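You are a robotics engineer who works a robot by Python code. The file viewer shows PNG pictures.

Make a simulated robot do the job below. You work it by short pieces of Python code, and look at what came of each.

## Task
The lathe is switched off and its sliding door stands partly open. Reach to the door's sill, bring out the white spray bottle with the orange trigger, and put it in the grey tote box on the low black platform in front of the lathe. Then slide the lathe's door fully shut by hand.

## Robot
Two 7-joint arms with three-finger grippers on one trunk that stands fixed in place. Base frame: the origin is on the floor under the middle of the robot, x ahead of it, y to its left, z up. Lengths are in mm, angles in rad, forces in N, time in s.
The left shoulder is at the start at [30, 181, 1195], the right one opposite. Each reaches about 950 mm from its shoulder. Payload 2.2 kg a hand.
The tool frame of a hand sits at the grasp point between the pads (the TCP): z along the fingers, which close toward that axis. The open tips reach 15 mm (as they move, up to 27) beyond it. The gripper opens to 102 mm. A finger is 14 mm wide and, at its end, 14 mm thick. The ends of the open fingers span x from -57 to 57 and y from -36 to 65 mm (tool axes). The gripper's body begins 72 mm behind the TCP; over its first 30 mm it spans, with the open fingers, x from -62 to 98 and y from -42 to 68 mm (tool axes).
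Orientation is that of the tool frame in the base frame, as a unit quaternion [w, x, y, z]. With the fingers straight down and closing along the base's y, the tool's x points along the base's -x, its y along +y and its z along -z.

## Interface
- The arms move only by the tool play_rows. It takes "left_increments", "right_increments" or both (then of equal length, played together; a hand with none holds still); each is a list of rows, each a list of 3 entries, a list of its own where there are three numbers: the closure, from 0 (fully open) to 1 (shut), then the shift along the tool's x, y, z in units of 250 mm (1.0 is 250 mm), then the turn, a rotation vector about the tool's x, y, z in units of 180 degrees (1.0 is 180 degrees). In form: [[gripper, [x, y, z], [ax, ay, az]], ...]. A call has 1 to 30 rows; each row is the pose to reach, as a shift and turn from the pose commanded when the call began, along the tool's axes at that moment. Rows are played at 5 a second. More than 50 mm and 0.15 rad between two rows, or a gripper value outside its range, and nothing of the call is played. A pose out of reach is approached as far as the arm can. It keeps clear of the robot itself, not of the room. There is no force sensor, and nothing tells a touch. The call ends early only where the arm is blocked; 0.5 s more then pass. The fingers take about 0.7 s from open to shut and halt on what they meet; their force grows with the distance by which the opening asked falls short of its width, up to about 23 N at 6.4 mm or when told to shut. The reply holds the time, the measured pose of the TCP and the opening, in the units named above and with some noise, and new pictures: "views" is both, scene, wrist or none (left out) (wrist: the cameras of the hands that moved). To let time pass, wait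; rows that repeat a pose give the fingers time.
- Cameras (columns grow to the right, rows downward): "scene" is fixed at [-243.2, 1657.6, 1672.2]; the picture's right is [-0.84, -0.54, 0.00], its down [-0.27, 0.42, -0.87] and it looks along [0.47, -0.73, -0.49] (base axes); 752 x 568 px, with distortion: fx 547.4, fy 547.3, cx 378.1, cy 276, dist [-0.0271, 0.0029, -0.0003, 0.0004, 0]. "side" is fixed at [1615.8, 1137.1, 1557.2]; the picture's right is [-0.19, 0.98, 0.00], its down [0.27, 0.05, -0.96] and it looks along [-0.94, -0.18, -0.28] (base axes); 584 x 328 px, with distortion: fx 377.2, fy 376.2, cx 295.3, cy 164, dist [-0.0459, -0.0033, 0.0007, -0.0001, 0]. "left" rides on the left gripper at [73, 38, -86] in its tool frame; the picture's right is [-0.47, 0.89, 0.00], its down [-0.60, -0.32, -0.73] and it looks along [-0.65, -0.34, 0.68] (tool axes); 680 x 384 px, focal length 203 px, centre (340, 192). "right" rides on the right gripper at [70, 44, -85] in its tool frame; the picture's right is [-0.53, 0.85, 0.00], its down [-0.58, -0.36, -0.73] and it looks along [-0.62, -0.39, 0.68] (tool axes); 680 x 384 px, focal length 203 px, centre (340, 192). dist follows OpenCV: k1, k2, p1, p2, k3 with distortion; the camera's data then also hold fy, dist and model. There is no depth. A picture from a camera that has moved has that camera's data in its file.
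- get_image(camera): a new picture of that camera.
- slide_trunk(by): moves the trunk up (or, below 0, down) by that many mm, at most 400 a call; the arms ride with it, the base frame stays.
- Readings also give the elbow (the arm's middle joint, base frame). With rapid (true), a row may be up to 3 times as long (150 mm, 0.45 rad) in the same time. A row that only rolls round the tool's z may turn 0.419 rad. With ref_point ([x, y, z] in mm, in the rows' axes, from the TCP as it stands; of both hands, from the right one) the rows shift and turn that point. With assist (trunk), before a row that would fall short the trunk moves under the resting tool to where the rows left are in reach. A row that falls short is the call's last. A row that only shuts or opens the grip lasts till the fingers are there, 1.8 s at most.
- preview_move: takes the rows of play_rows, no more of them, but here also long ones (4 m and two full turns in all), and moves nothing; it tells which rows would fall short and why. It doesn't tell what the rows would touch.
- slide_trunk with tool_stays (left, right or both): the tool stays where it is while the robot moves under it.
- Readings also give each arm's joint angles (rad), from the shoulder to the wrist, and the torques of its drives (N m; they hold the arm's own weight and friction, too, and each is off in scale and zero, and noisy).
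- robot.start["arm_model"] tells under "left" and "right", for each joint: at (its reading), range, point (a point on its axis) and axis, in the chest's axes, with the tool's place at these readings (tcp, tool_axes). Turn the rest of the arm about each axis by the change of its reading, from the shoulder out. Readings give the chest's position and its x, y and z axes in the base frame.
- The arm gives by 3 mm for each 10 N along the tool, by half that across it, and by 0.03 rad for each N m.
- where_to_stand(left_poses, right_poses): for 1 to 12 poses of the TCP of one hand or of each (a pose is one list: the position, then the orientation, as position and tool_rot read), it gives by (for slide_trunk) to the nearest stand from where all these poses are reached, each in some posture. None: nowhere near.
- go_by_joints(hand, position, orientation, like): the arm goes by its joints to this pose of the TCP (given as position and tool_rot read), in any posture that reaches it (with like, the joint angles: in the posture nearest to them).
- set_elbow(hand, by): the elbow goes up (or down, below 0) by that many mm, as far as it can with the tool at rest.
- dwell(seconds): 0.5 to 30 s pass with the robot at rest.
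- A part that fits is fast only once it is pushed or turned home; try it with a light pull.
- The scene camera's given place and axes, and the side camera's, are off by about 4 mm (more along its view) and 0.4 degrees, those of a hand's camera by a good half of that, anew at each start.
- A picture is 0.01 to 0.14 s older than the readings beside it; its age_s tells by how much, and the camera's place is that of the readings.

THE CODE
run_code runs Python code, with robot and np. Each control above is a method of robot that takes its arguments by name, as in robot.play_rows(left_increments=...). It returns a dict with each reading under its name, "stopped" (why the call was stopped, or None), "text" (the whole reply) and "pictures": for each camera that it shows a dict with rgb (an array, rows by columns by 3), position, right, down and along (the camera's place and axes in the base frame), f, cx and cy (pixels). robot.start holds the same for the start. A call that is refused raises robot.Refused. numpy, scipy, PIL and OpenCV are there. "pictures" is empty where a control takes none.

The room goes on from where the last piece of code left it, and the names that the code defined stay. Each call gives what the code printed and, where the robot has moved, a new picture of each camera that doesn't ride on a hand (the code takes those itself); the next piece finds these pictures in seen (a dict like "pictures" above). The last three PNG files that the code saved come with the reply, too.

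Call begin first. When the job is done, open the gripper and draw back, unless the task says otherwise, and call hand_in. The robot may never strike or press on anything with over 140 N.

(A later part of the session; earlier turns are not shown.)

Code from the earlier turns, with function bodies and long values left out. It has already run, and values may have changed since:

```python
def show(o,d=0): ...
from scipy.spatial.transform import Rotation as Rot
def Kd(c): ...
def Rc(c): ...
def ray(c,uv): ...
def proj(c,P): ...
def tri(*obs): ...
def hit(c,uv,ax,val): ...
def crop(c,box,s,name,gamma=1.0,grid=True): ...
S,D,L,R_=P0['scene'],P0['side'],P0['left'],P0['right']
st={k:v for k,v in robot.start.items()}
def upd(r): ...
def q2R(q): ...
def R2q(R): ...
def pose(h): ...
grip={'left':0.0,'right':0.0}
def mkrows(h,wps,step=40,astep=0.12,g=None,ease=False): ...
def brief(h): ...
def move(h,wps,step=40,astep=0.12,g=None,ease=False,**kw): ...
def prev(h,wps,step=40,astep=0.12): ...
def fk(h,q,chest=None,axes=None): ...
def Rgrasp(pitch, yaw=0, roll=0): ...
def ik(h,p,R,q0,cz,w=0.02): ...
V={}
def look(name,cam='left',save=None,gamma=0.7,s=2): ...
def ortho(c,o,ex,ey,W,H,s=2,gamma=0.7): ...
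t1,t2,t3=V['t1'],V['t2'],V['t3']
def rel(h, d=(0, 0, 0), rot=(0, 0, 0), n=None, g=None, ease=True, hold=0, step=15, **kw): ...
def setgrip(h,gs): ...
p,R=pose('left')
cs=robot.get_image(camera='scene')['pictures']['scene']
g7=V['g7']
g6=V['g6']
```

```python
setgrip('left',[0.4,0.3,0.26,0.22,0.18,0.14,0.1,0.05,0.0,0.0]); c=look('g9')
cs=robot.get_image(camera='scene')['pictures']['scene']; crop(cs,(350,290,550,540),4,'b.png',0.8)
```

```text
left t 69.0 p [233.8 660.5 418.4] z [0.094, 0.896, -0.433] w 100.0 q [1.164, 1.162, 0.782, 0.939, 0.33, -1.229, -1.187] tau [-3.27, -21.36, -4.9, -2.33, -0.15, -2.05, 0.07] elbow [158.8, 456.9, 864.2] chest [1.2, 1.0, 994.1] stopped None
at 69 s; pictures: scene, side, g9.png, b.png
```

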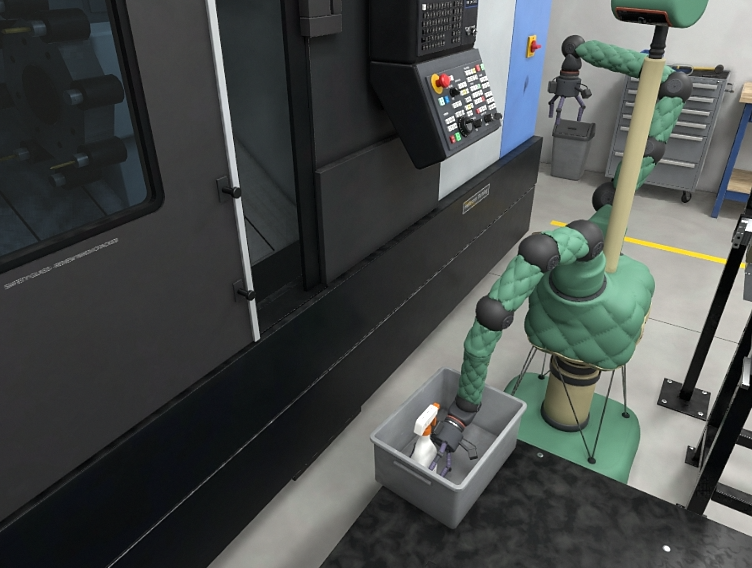

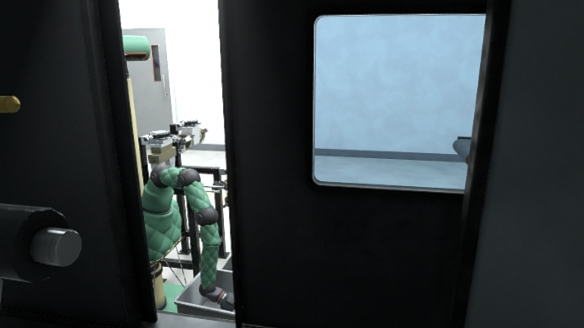

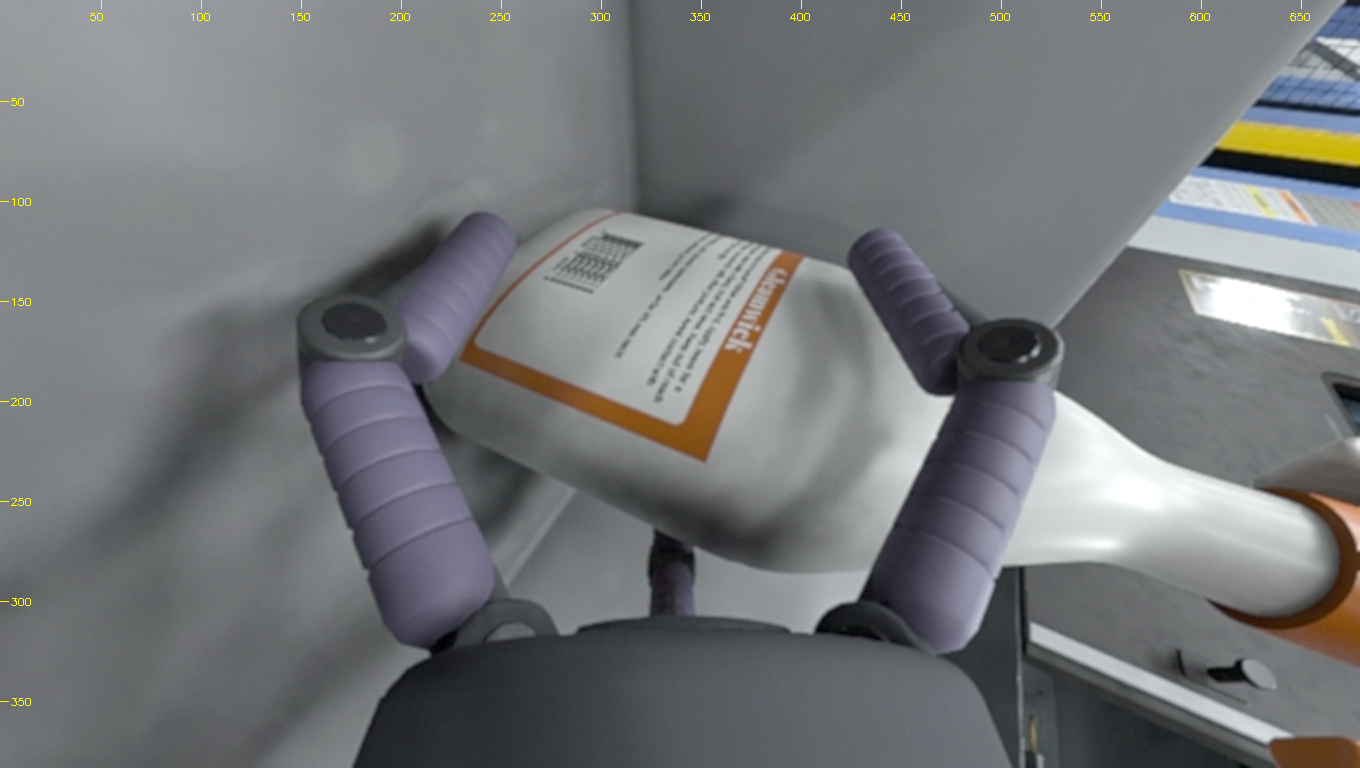

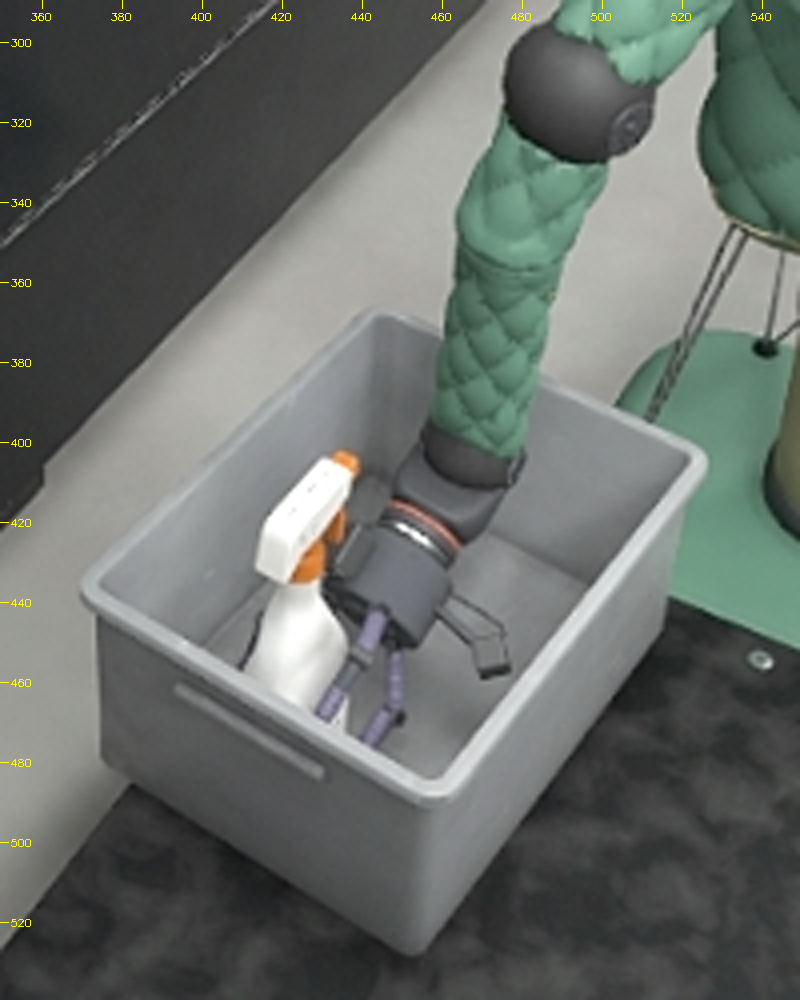

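```python
ax=np.array([0.1,0.995,0]); lf=np.array([-0.995,0.1,0]); up=np.array([0,0,1.])
r=rel('left',-25*ax+40*up+2*lf,n=6)
r=rel('left',-45*ax+55*up,n=7); c=look('g10')
cs=robot.get_image(camera='scene')['pictures']['scene']; crop(cs,(350,290,550,540),4,'b.png',0.8)
```

```text
left t 70.6 p [228.8 633.5 459. ] z [0.094, 0.896, -0.433] w 100.0 q [1.138, 0.997, 0.88, 1.094, 0.347, -1.311, -1.162] tau [-2.83, -20.8, -4.46, -1.41, -0.11, -2.27, 0.06] elbow [165.5, 460.8, 906.2] chest [1.2, 0.9, 994.1] stopped None
left t 72.6 p [225.1 588.4 512.6] z [0.092, 0.897, -0.431] w 100.0 q [1.079, 0.817, 0.951, 1.335, 0.4, -1.436, -1.121] tau [-3.55, -19.79, -4.61, 0.0, -0.09, -2.27, 0.05] elbow [175.6, 456.7, 951.6] chest [1.8, 0.6, 993.8] stopped None
at 73 s; pictures: scene, side, g10.png, b.png
```

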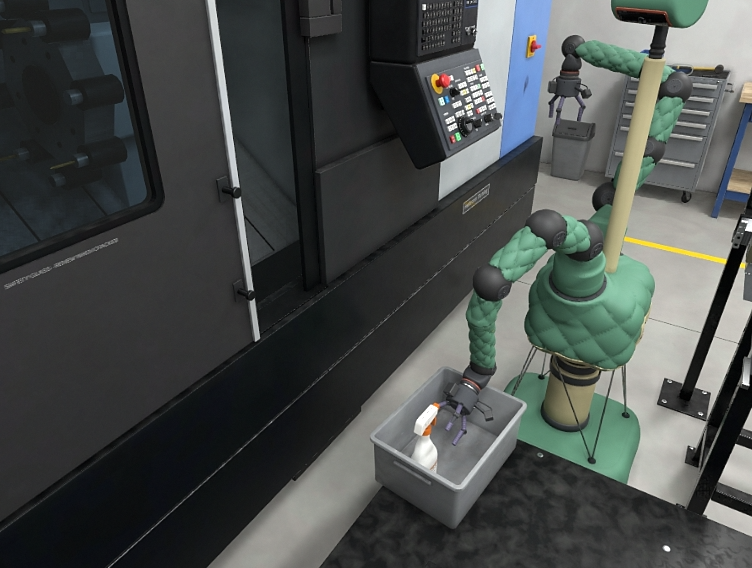

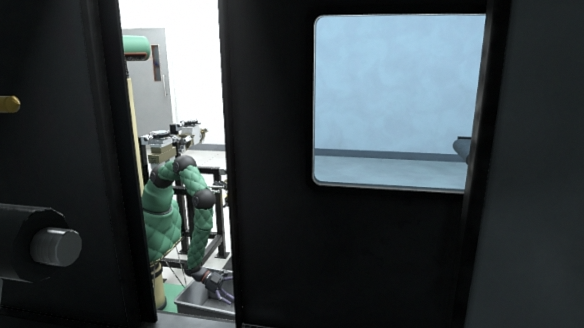

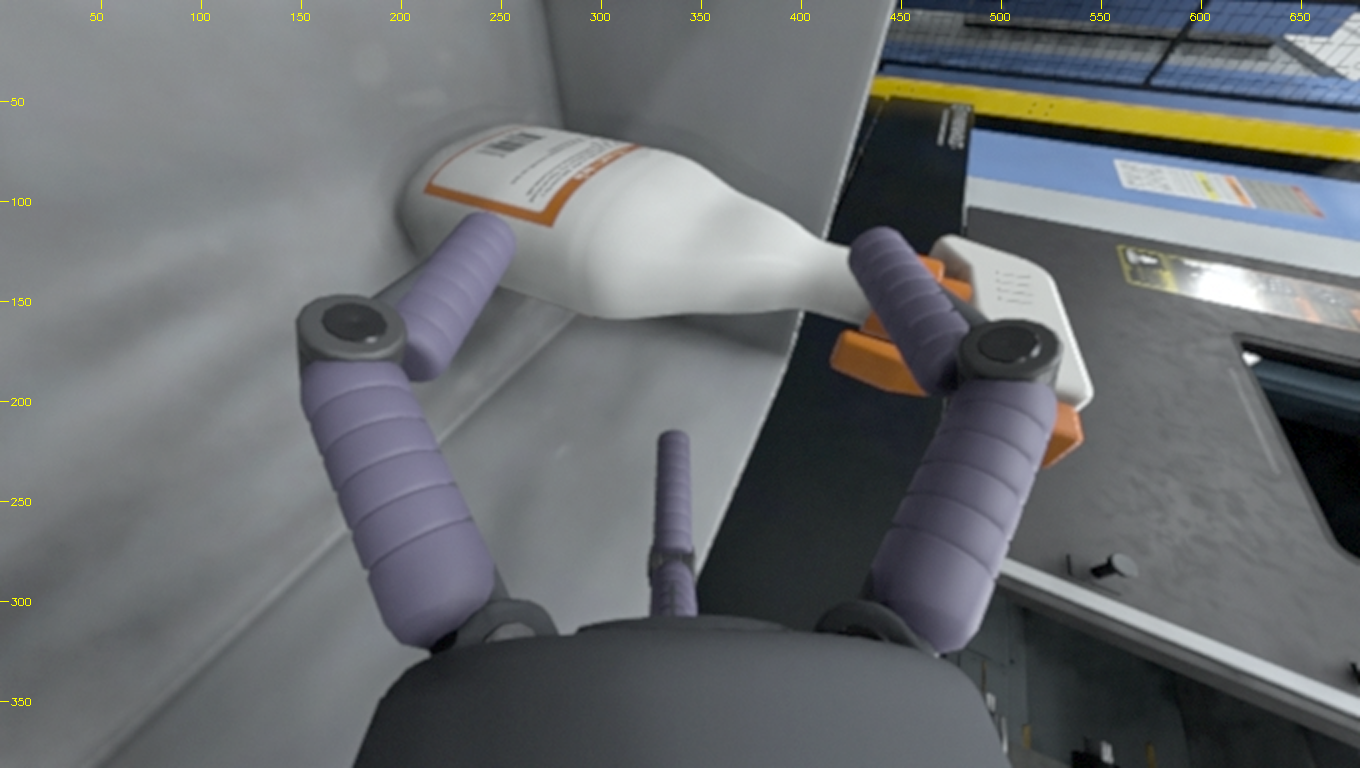

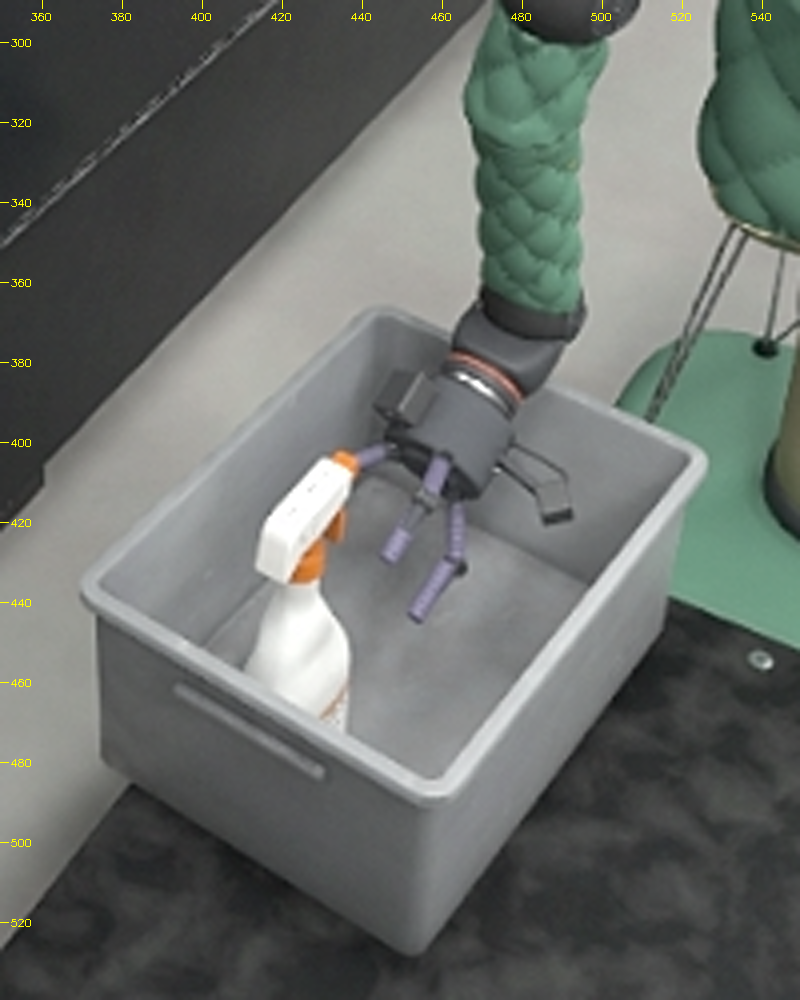

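```python
r=rel('left',-20*ax+60*up,n=5)
r=rel('left',(15,10,190),n=10)
wps=[((380,690,860),Rgrasp(20,60)),((540,800,965),Rgrasp(8,55))]
prev('left',wps)
r=move('left',wps,step=30); look('k1')
```

```text
left t 74.1 p [221.1 570.5 571.2] z [0.096, 0.896, -0.433] w 100.0 q [1.031, 0.614, 1.005, 1.529, 0.443, -1.478, -1.101] tau [-3.5, -18.99, -4.88, 0.72, 0.01, -2.31, 0.05] elbow [182.9, 451.3, 1007.0] chest [1.8, 0.5, 993.7] stopped None
left t 77.3 p [237.  578.2 763.7] z [0.095, 0.898, -0.431] w 100.0 q [0.888, 0.042, 0.871, 2.012, 0.611, -1.293, -1.229] tau [-2.55, -15.19, -7.13, -3.06, -0.33, -2.09, 0.03] elbow [145.8, 405.0, 1205.3] chest [1.7, 0.3, 993.8] stopped None
every row is in reach
left t 81.3 p [537.1 799.1 965. ] z [0.568, 0.812, -0.136] w 100.0 q [0.822, 0.379, 0.407, 1.271, 0.225, -0.651, -1.449] tau [-5.29, -26.32, -11.87, -10.94, -0.37, -2.34, -0.06] elbow [185.0, 436.0, 1200.7] chest [2.3, 1.0, 993.8] stopped None
at 81 s; pictures: scene, side, k1.png
```

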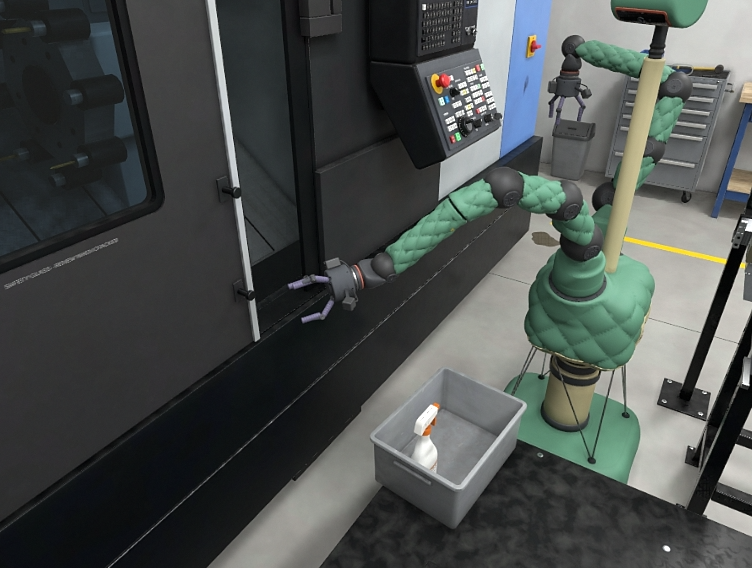

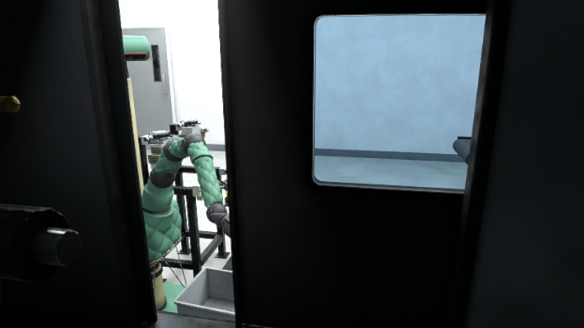

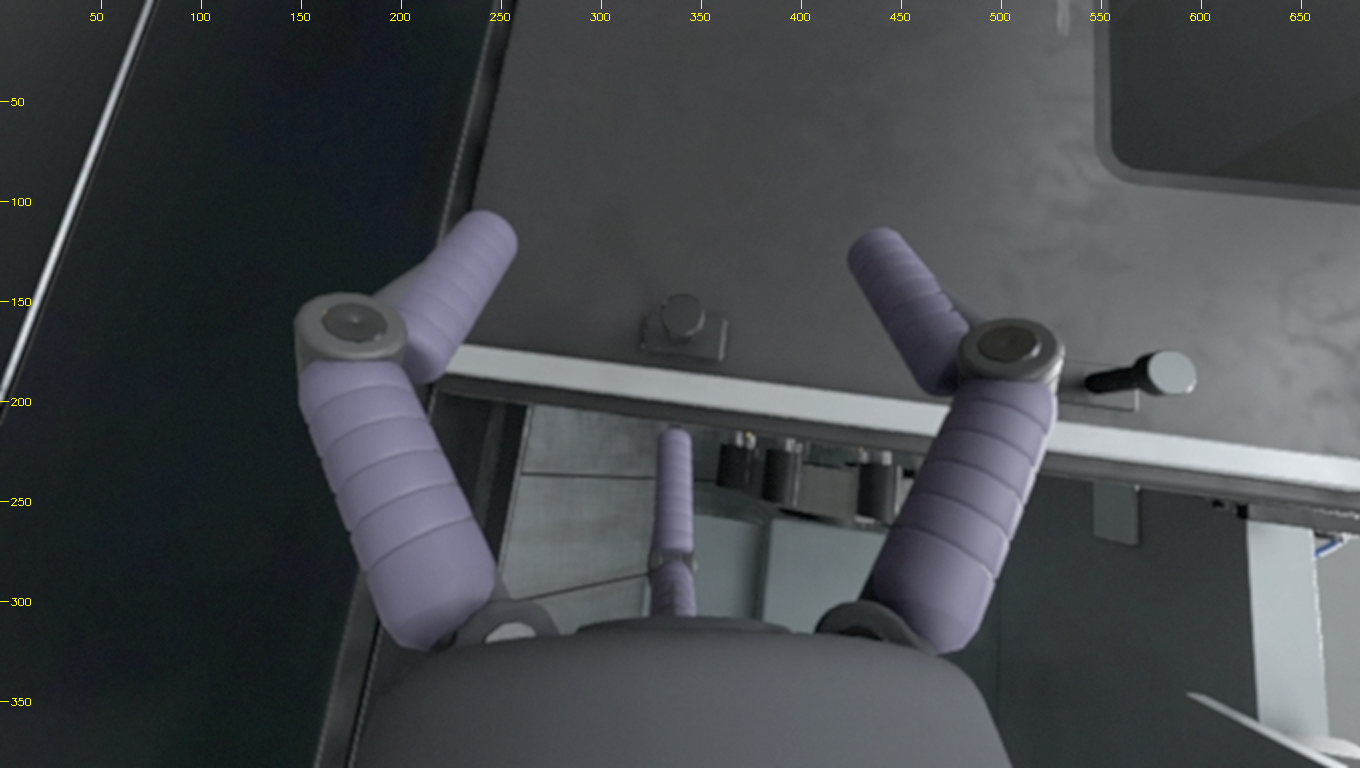

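```python
r=move('left',[((580,900,965),Rgrasp(8,45))],step=25); look('k2')
setgrip('left',[1.0,1.0]); look('k3')
cs=robot.get_image(camera='scene')['pictures']['scene']; crop(cs,(210,250,350,350),8,'b.png',0.6)
```

```text
left t 83.1 p [582.1 898.4 964.5] z [0.698, 0.702, -0.142] w 100.0 q [0.925, 0.777, 0.143, 0.822, -0.442, -0.311, -0.855] tau [-5.22, -30.61, -13.34, -13.87, 0.0, -2.35, 0.08] elbow [211.9, 482.3, 1118.3] chest [2.6, 2.3, 993.9] stopped None
left t 84.4 p [582.2 898.8 964.8] z [0.697, 0.703, -0.138] w 0.0 q [0.925, 0.778, 0.141, 0.82, -0.443, -0.312, -0.852] tau [-5.57, -30.54, -13.02, -13.23, 0.06, -2.31, 0.03] elbow [211.9, 482.3, 1118.3] chest [2.6, 2.4, 993.9] stopped None
at 84 s; pictures: scene, side, k2.png, k3.png, b.png
```

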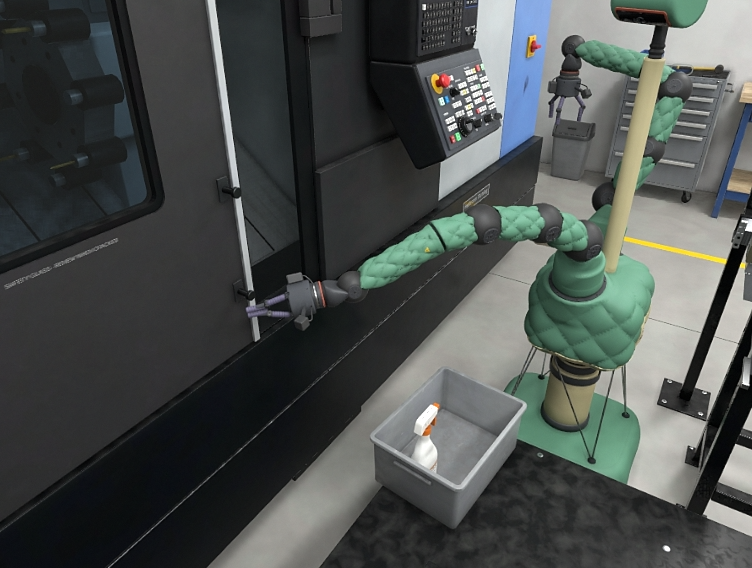

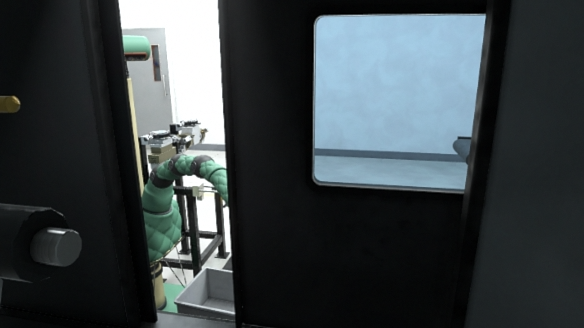

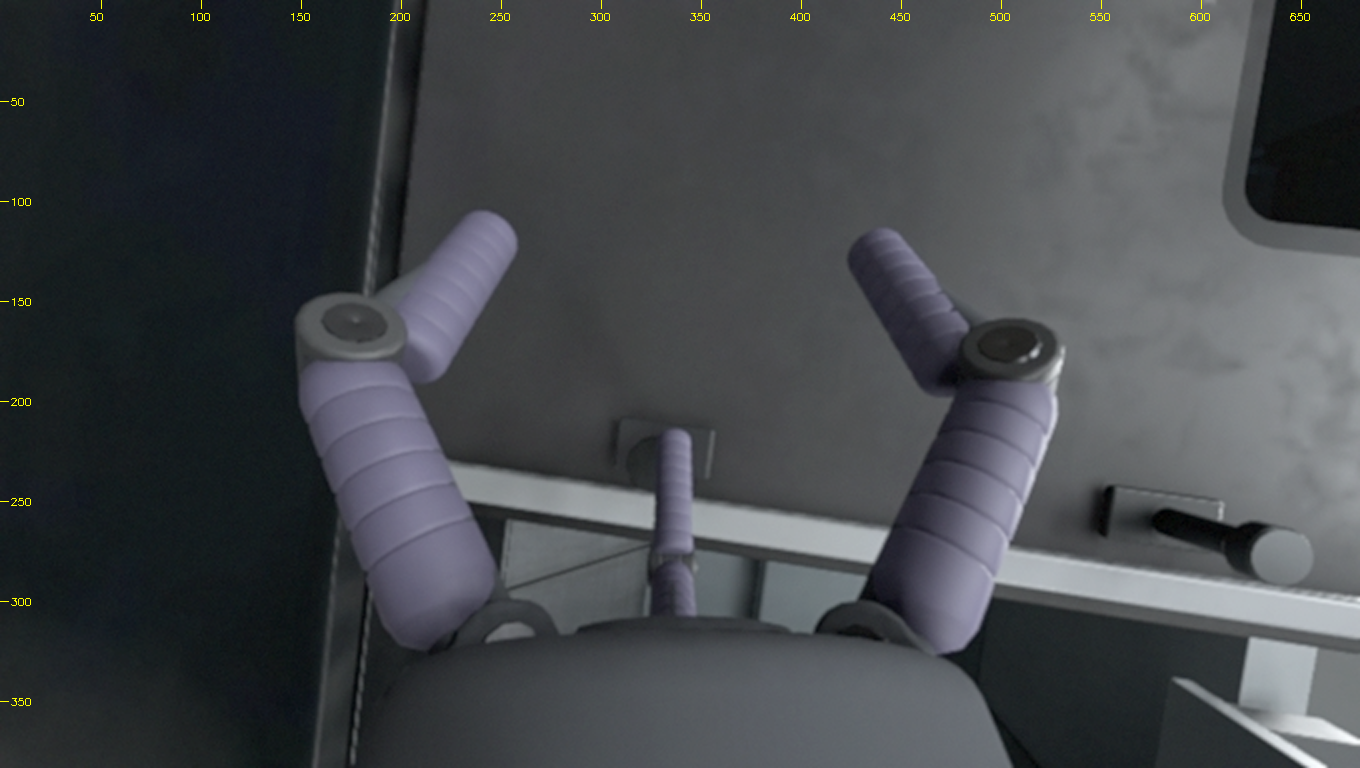

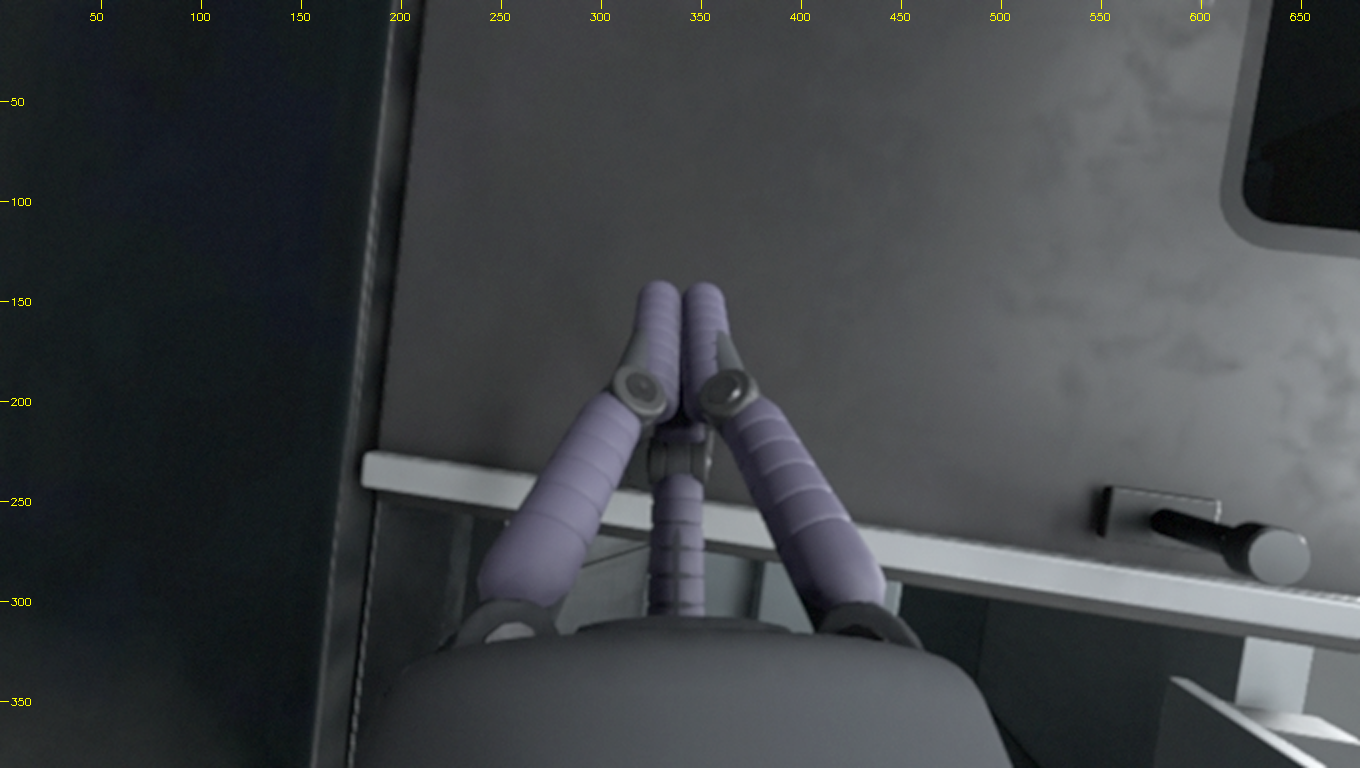

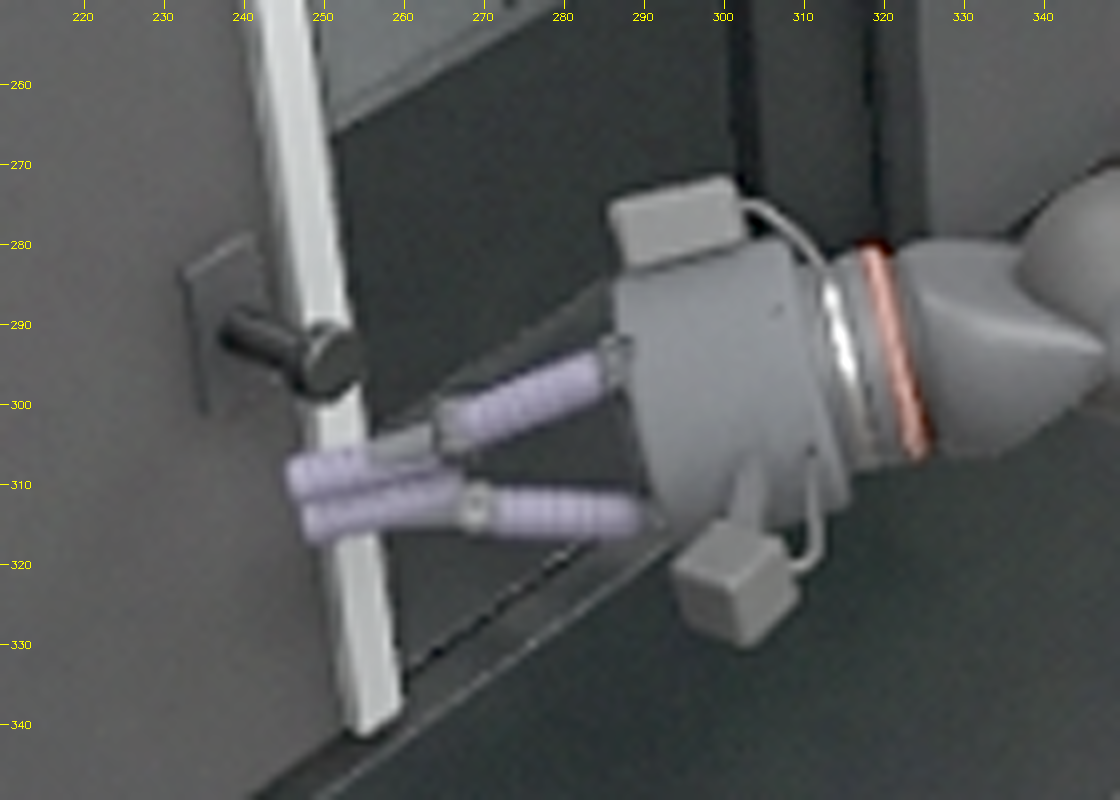

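```python
k1,k2,k3=V['k1'],V['k2'],V['k3']
print('low head',tri((k1,(341.5,156)),(L,(507.3,70.3)),(g6,(634,339.5)),(g7,(592.5,320))))
print('up head',tri((k1,(585.5,185.5)),(k2,(640.5,278)),(L,(610.5,130.5))))
print('plate corner',tri((k1,(363,159)),(k2,(357,214.5))), tri((k1,(361,179.5)),(k2,(355,238))))
print('strip bottom',tri((k3,(181,243)),(t1,(374.5,264)),(L,(457.5,74))))
for x in (645,650): print(x,hit(k1,(331,156),0,x),hit(k1,(352,156),0,x),hit(k1,(341.5,146),0,x),hit(k1,(341.5,166),0,x))
for uv in [(300,176),(300,192),(300,203)]: print(hit(k1,uv,0,690))
for yaw in (20,25,30,35):
  for rl in (0,-60,60):
    q,e,P=ik('left',np.array([660,885,955.]),Rgrasp(0,yaw,rl),st['left_joint angles'],994); print(yaw,rl,q,round(e,1),np.linalg.norm(P[5]-P[1]).round())
```

```text
low head (array([581.62, 815.55, 996.8 ]), [40.1, 34.1, 115.2, 83.5])
up head (array([ 651.27,  851.17, 1221.03]), [0.4, 2.0, 2.0])
plate corner (array([697.2 , 866.86, 979.97]), [0.3, 0.3]) (array([701.93, 838.44, 981.14]), [0.7, 0.7])
strip bottom (array([692.33, 801.12, 775.54]), [1.5, 0.8, 2.1])
645 [645.   849.14 941.44] [645.   851.99 965.33] [645.   862.43 951.82] [645.   838.88 954.98]
650 [650.   850.74 940.76] [650.   853.65 965.18] [650.   864.33 951.37] [650.   840.25 954.6 ]
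[690.   830.36 897.03]
[690.   808.52 900.64]
[690.   793.79 903.07]
20 0 [ 0.95  1.34 -0.2   0.31 -1.52 -0.55  0.22] 20.9 726.0
20 -60 [ 0.95  1.34 -0.2   0.31 -1.52 -0.55  1.27] 20.9 726.0
20 60 [ 0.95  1.34 -0.2   0.31 -1.52 -0.55 -0.82] 20.9 726.0
25 0 [ 0.93  1.34 -0.2   0.31 -1.47 -0.48  0.17] 14.0 726.0
25 -60 [ 0.93  1.34 -0.2   0.32 -1.46 -0.48  1.22] 14.0 726.0
25 60 [ 0.93  1.34 -0.2   0.31 -1.47 -0.48 -0.87] 14.0 726.0
30 0 [ 0.92  1.34 -0.2   0.32 -1.38 -0.4   0.09] 7.6 726.0
30 -60 [ 0.92  1.34 -0.2   0.32 -1.38 -0.4   1.13] 7.6 726.0
30 60 [ 0.92  1.34 -0.2   0.31 -1.39 -0.4  -0.95] 7.6 726.0
35 0 [ 0.89  1.33 -0.19  0.34 -1.22 -0.32 -0.08] 2.0 726.0
35 -60 [ 0.89  1.33 -0.19  0.35 -1.19 -0.32  0.95] 2.1 726.0
35 60 [ 0.89  1.34 -0.19  0.32 -1.24 -0.32 -1.1 ] 1.9 726.0
at 84 s; pictures: none, as the robot has not moved
```

```python
def pushpose(yk,psi,gap=0,s=5):
    a=np.radians(psi); z=np.array([np.cos(a),np.sin(a),0]); l=np.array([-np.sin(a),np.cos(a),0])
    return np.array([650,yk+12,953.])+(9.5+gap)*l+s*z, Rgrasp(0,psi,60)
p1,R1=pushpose(852,43,gap=12,s=-50)
p2,R2=pushpose(852,43,gap=12,s=5)
print(p1,p2)
prev('left',[(p1,R1),(p2,R2),pushpose(852,43),pushpose(780,35),pushpose(650,20),pushpose(510,15)],step=45,astep=0.14)
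r=move('left',[(p1,R1)],step=20); look('d0')
```

```text
[598.77 845.62 953.  ] [638.99 883.13 953.  ]
every row is in reach
left t 86.8 p [598.7 845.7 951.1] z [0.734, 0.679, -0.005] w 0.0 q [0.89, 0.649, 0.384, 0.864, -0.312, -0.586, -2.053] tau [-5.16, -28.84, -13.1, -13.19, -0.17, -2.5, 0.09] elbow [214.3, 466.7, 1113.4] chest [2.6, 2.2, 993.9] stopped None
at 87 s; pictures: scene, side, d0.png
```

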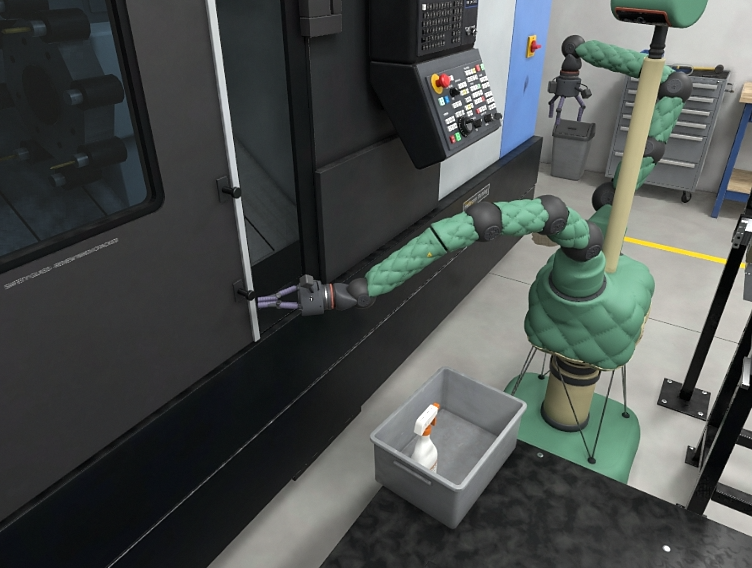

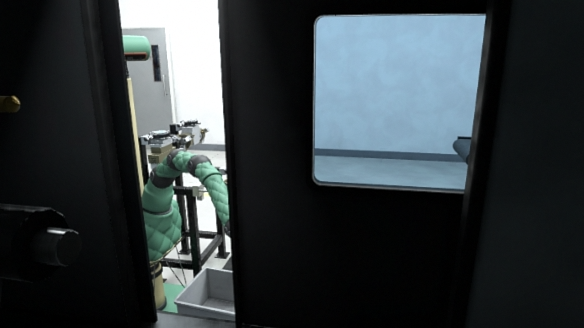

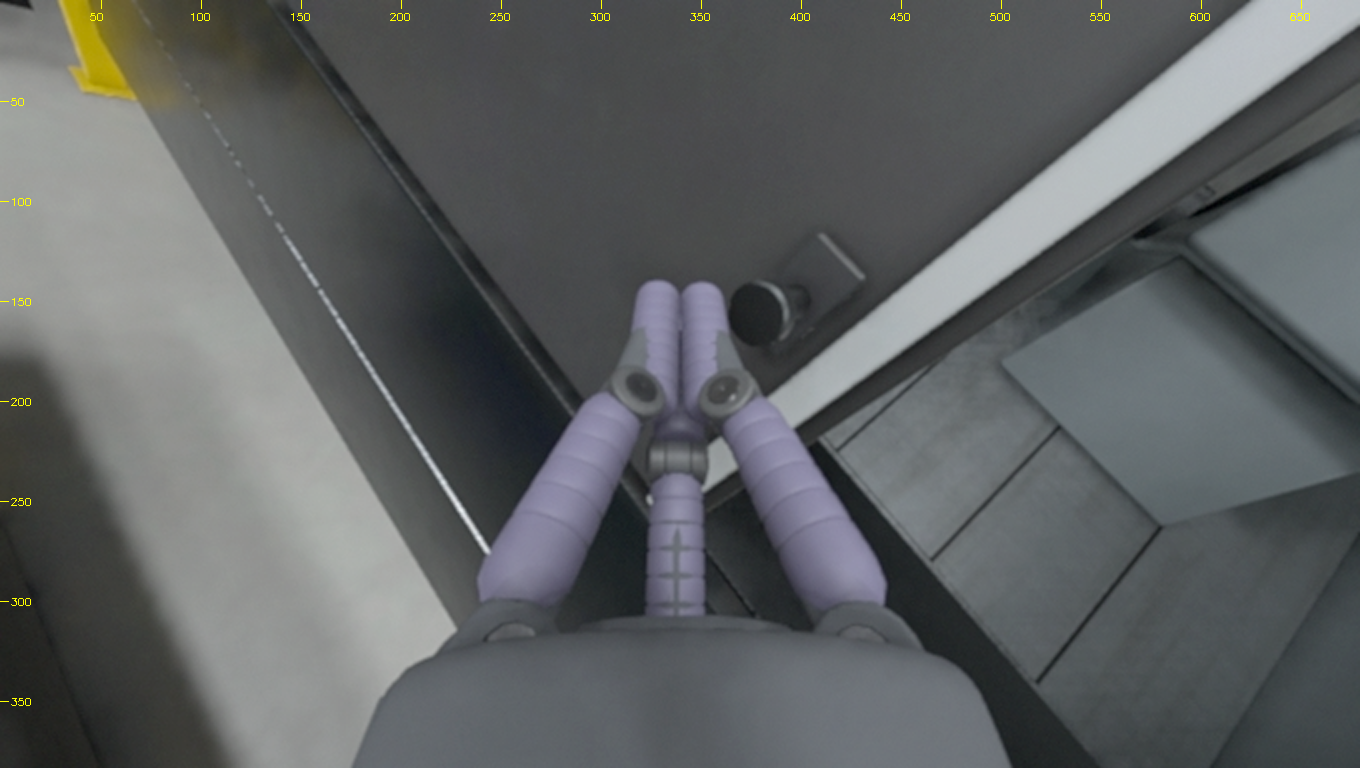

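```python
d0=V['d0']
print('low head',tri((k1,(341.5,156)),(L,(507.3,70.3)),(d0,(377.5,157))))
print('plate',tri((k1,(363,159)),(k2,(357,214.5)),(d0,(411,116))))
p,R=pose('left'); r=rel('left',p2-p,step=10); look('d1')
cs=robot.get_image(camera='scene')['pictures']['scene']; crop(cs,(210,250,350,350),8,'b.png',0.6)
```

```text
low head (array([647.87, 850.27, 953.22]), [1.2, 3.0, 2.1])
plate (array([699.19, 866.75, 980.28]), [0.9, 0.2, 0.8])
left t 88.5 p [637.3 883.9 954.3] z [0.736, 0.677, -0.005] w 0.0 q [0.878, 0.941, 0.169, 0.588, -0.424, -0.394, -1.922] tau [-6.41, -31.38, -13.24, -13.59, 0.25, -2.35, -0.02] elbow [245.3, 479.7, 1058.8] chest [2.8, 2.3, 993.9] stopped None
at 88 s; pictures: scene, side, d1.png, b.png
```

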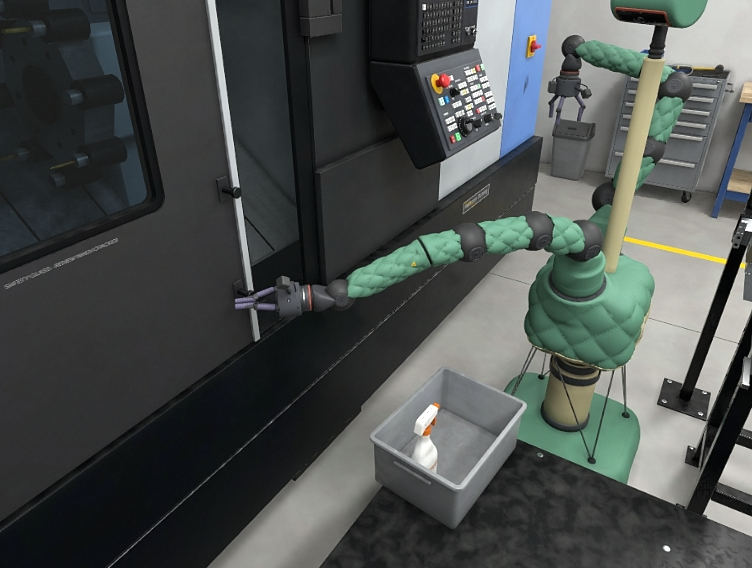

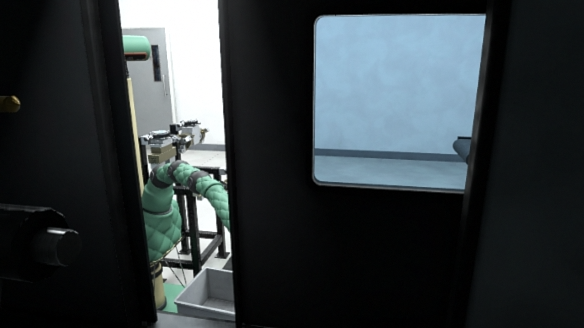

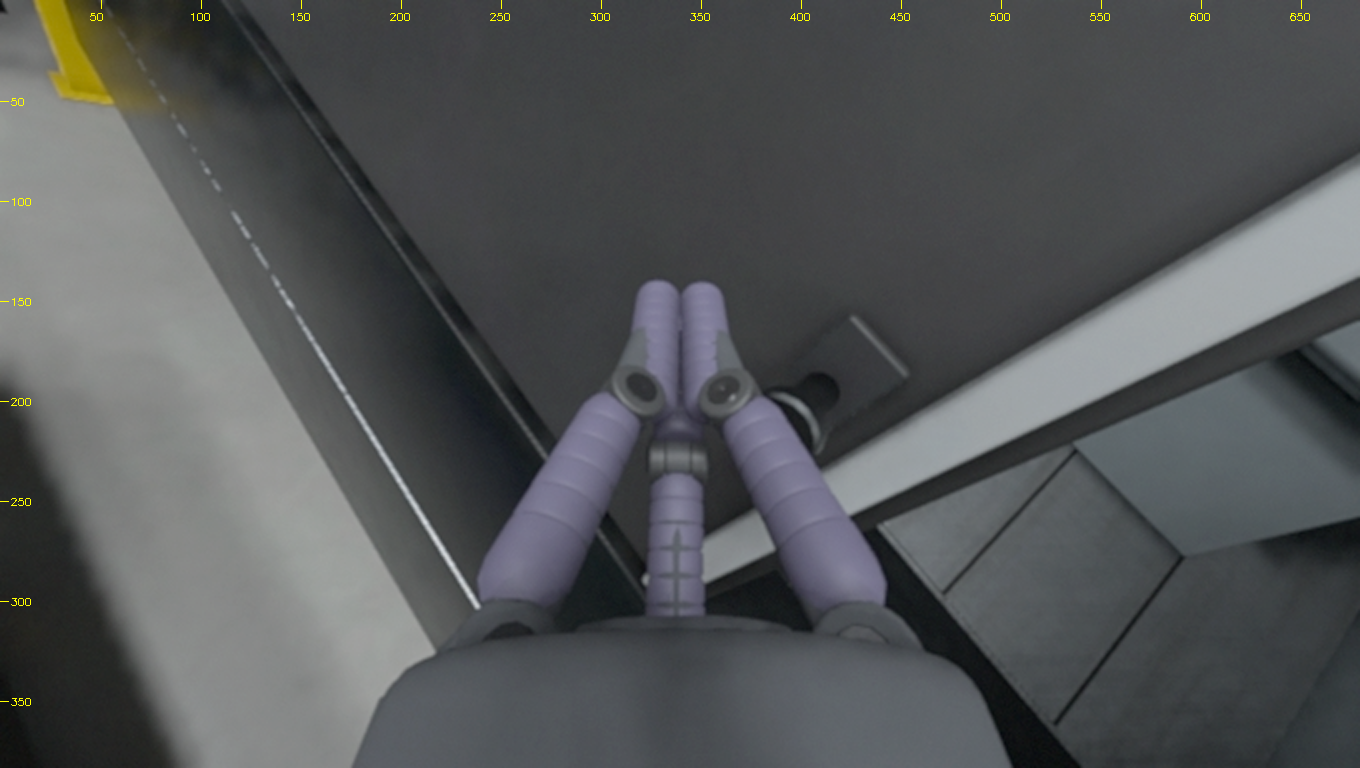

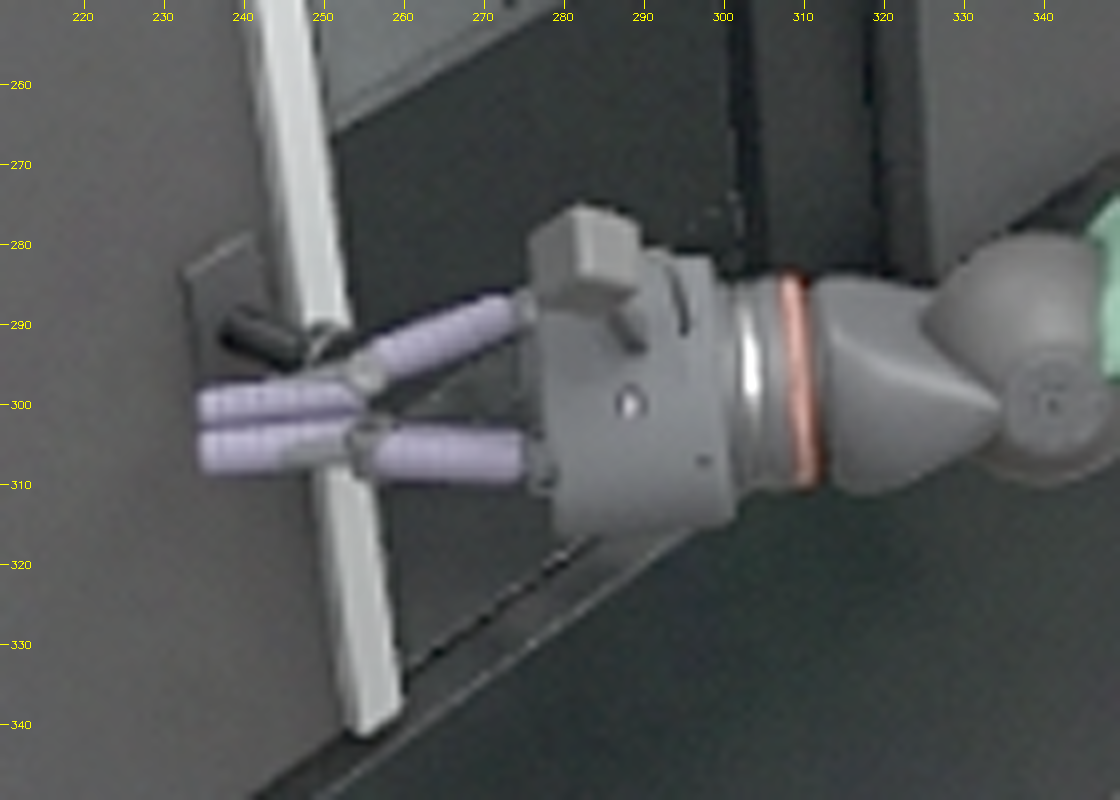

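```python
cmdp,cmdR=pose('left')
def goto(p,R,n,ease=True):
    # relative to my own record of the commanded pose, so that contact deflection does not add up
    global cmdp,cmdR
    d=cmdR.T@(p-cmdp); rv=Rot.from_matrix(cmdR.T@R).as_rotvec(); rows=[]
    for i in range(1,n+1):
        t=i/n
        if ease: t=t*t*(3-2*t)
        rows.append([float(grip['left']),(d*t/250).tolist(),(rv*t/np.pi).tolist()])
    r=upd(robot.play_rows(left_increments=rows)); cmdp,cmdR=p,R; brief('left')
    pm,Rm=pose('left'); print('  dev',pm-p,np.degrees(Rot.from_matrix(Rm@R.T).as_rotvec()))
    return r
r=goto(*pushpose(850,42),n=5)
r=goto(*pushpose(820,38),n=10); look('d2')
cs=robot.get_image(camera='scene')['pictures']['scene']; crop(cs,(210,250,350,350),8,'b.png',0.6)
```

```text
left t 89.9 p [646.9 873.4 953.9] z [0.741, 0.672, 0.001] w 0.0 q [0.86, 0.934, 0.188, 0.588, -0.394, -0.405, -1.96] tau [-7.87, -30.94, -13.35, -12.76, -0.2, -2.43, 0.12] elbow [250.1, 477.8, 1058.0] chest [2.6, 2.4, 993.9] stopped None
  dev [-0.46  0.99  0.9 ] [0.21 0.13 0.19]
left t 92.1 p [642.2 853.2 954.1] z [0.778, 0.628, 0.006] w 0.0 q [0.86, 0.82, 0.262, 0.707, -0.452, -0.49, -1.925] tau [-20.39, -25.46, -10.03, -7.62, -2.14, -3.46, 0.14] elbow [240.3, 470.4, 1085.6] chest [0.3, 3.0, 995.4] stopped None
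  dev [-5.89 10.64  1.1 ] [ 0.31 -0.16  0.89]
at 92 s; pictures: scene, side, d2.png, b.png
```

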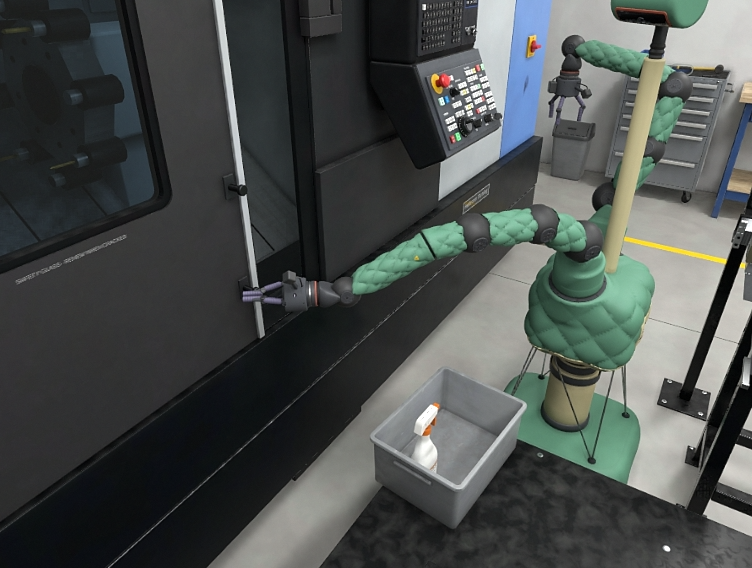

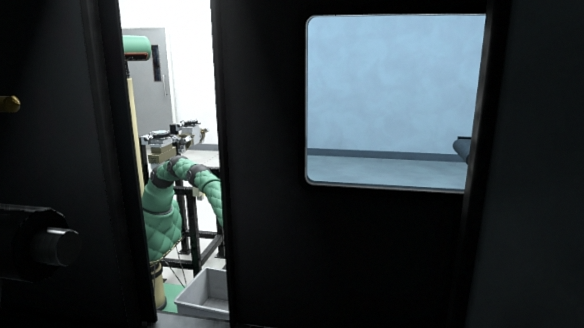

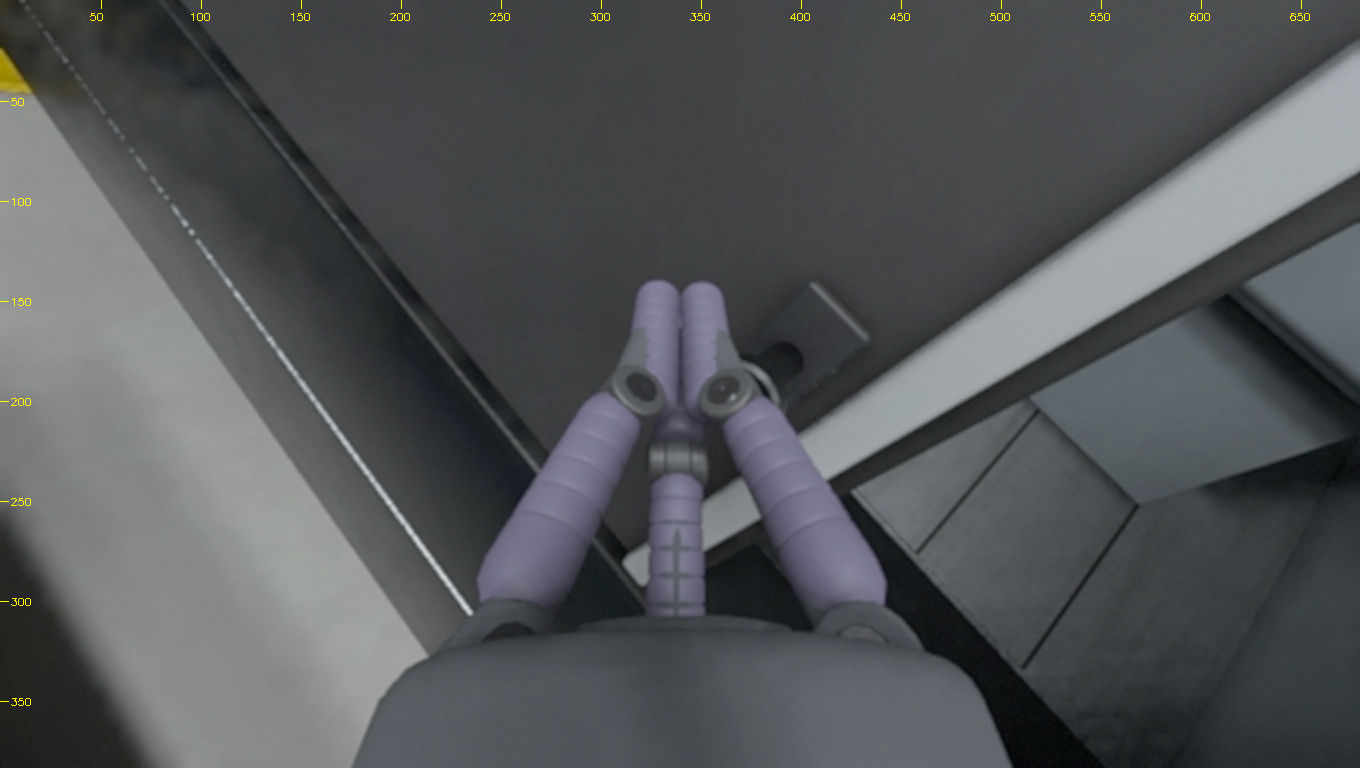

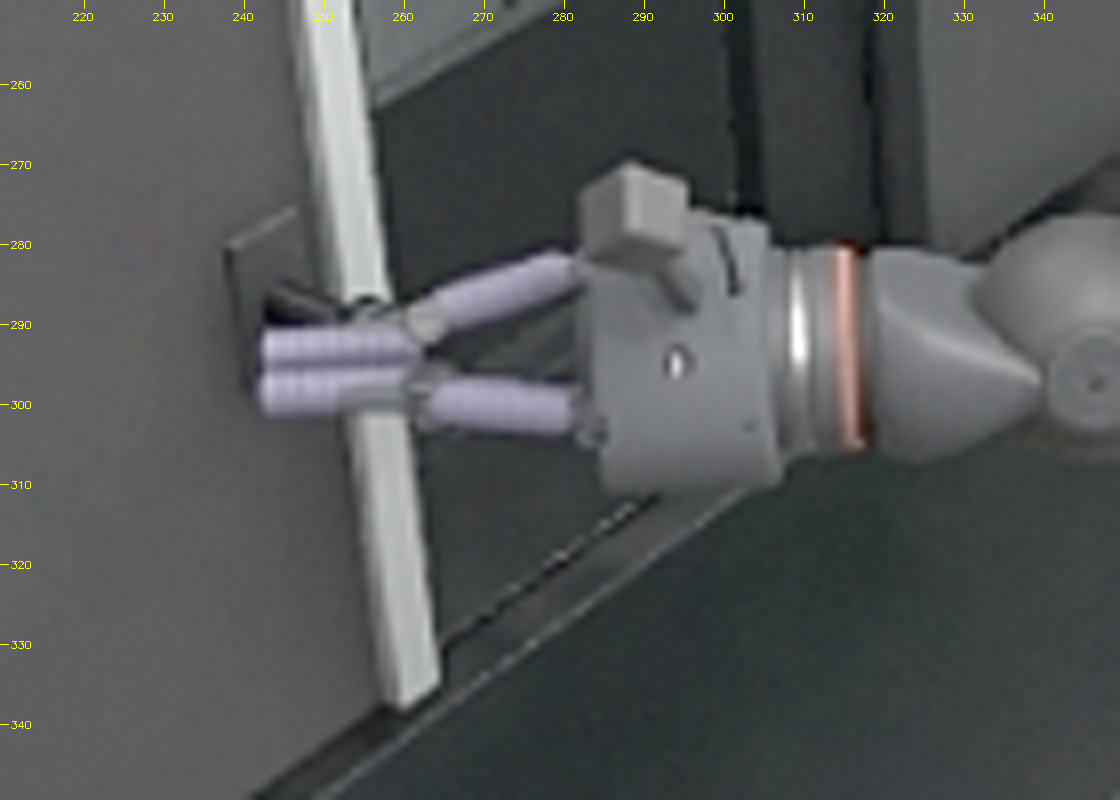

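```python
r=goto(*pushpose(730,24,s=8),n=18)
r=goto(*pushpose(640,14,s=8),n=18); look('d3')
cs=robot.get_image(camera='scene')['pictures']['scene']; crop(cs,(240,150,380,330),6,'b.png',0.6)
```

```text
left t 96.1 p [644.5 763.8 954.7] z [0.906, 0.423, 0.007] w 0.0 q [0.852, 0.616, 0.37, 0.972, -0.726, -0.691, -1.749] tau [-25.32, -22.88, -8.87, -6.66, -3.39, -5.03, 0.14] elbow [219.2, 459.1, 1135.6] chest [0.7, 3.5, 994.8] stopped None
  dev [-8.94  9.87  1.7 ] [ 0.22 -0.32  1.01]
left t 100.1 p [647.2 673.8 953.9] z [0.966, 0.259, 0.006] w 0.0 q [0.812, 0.466, 0.464, 1.157, -0.822, -0.819, -1.747] tau [-26.28, -20.92, -8.14, -5.96, -3.61, -5.13, 0.04] elbow [207.0, 439.9, 1163.2] chest [0.1, 2.9, 994.9] stopped None
  dev [-8.26 10.65  0.9 ] [ 0.32 -0.3   1.02]
at 100 s; pictures: scene, side, d3.png, b.png
```

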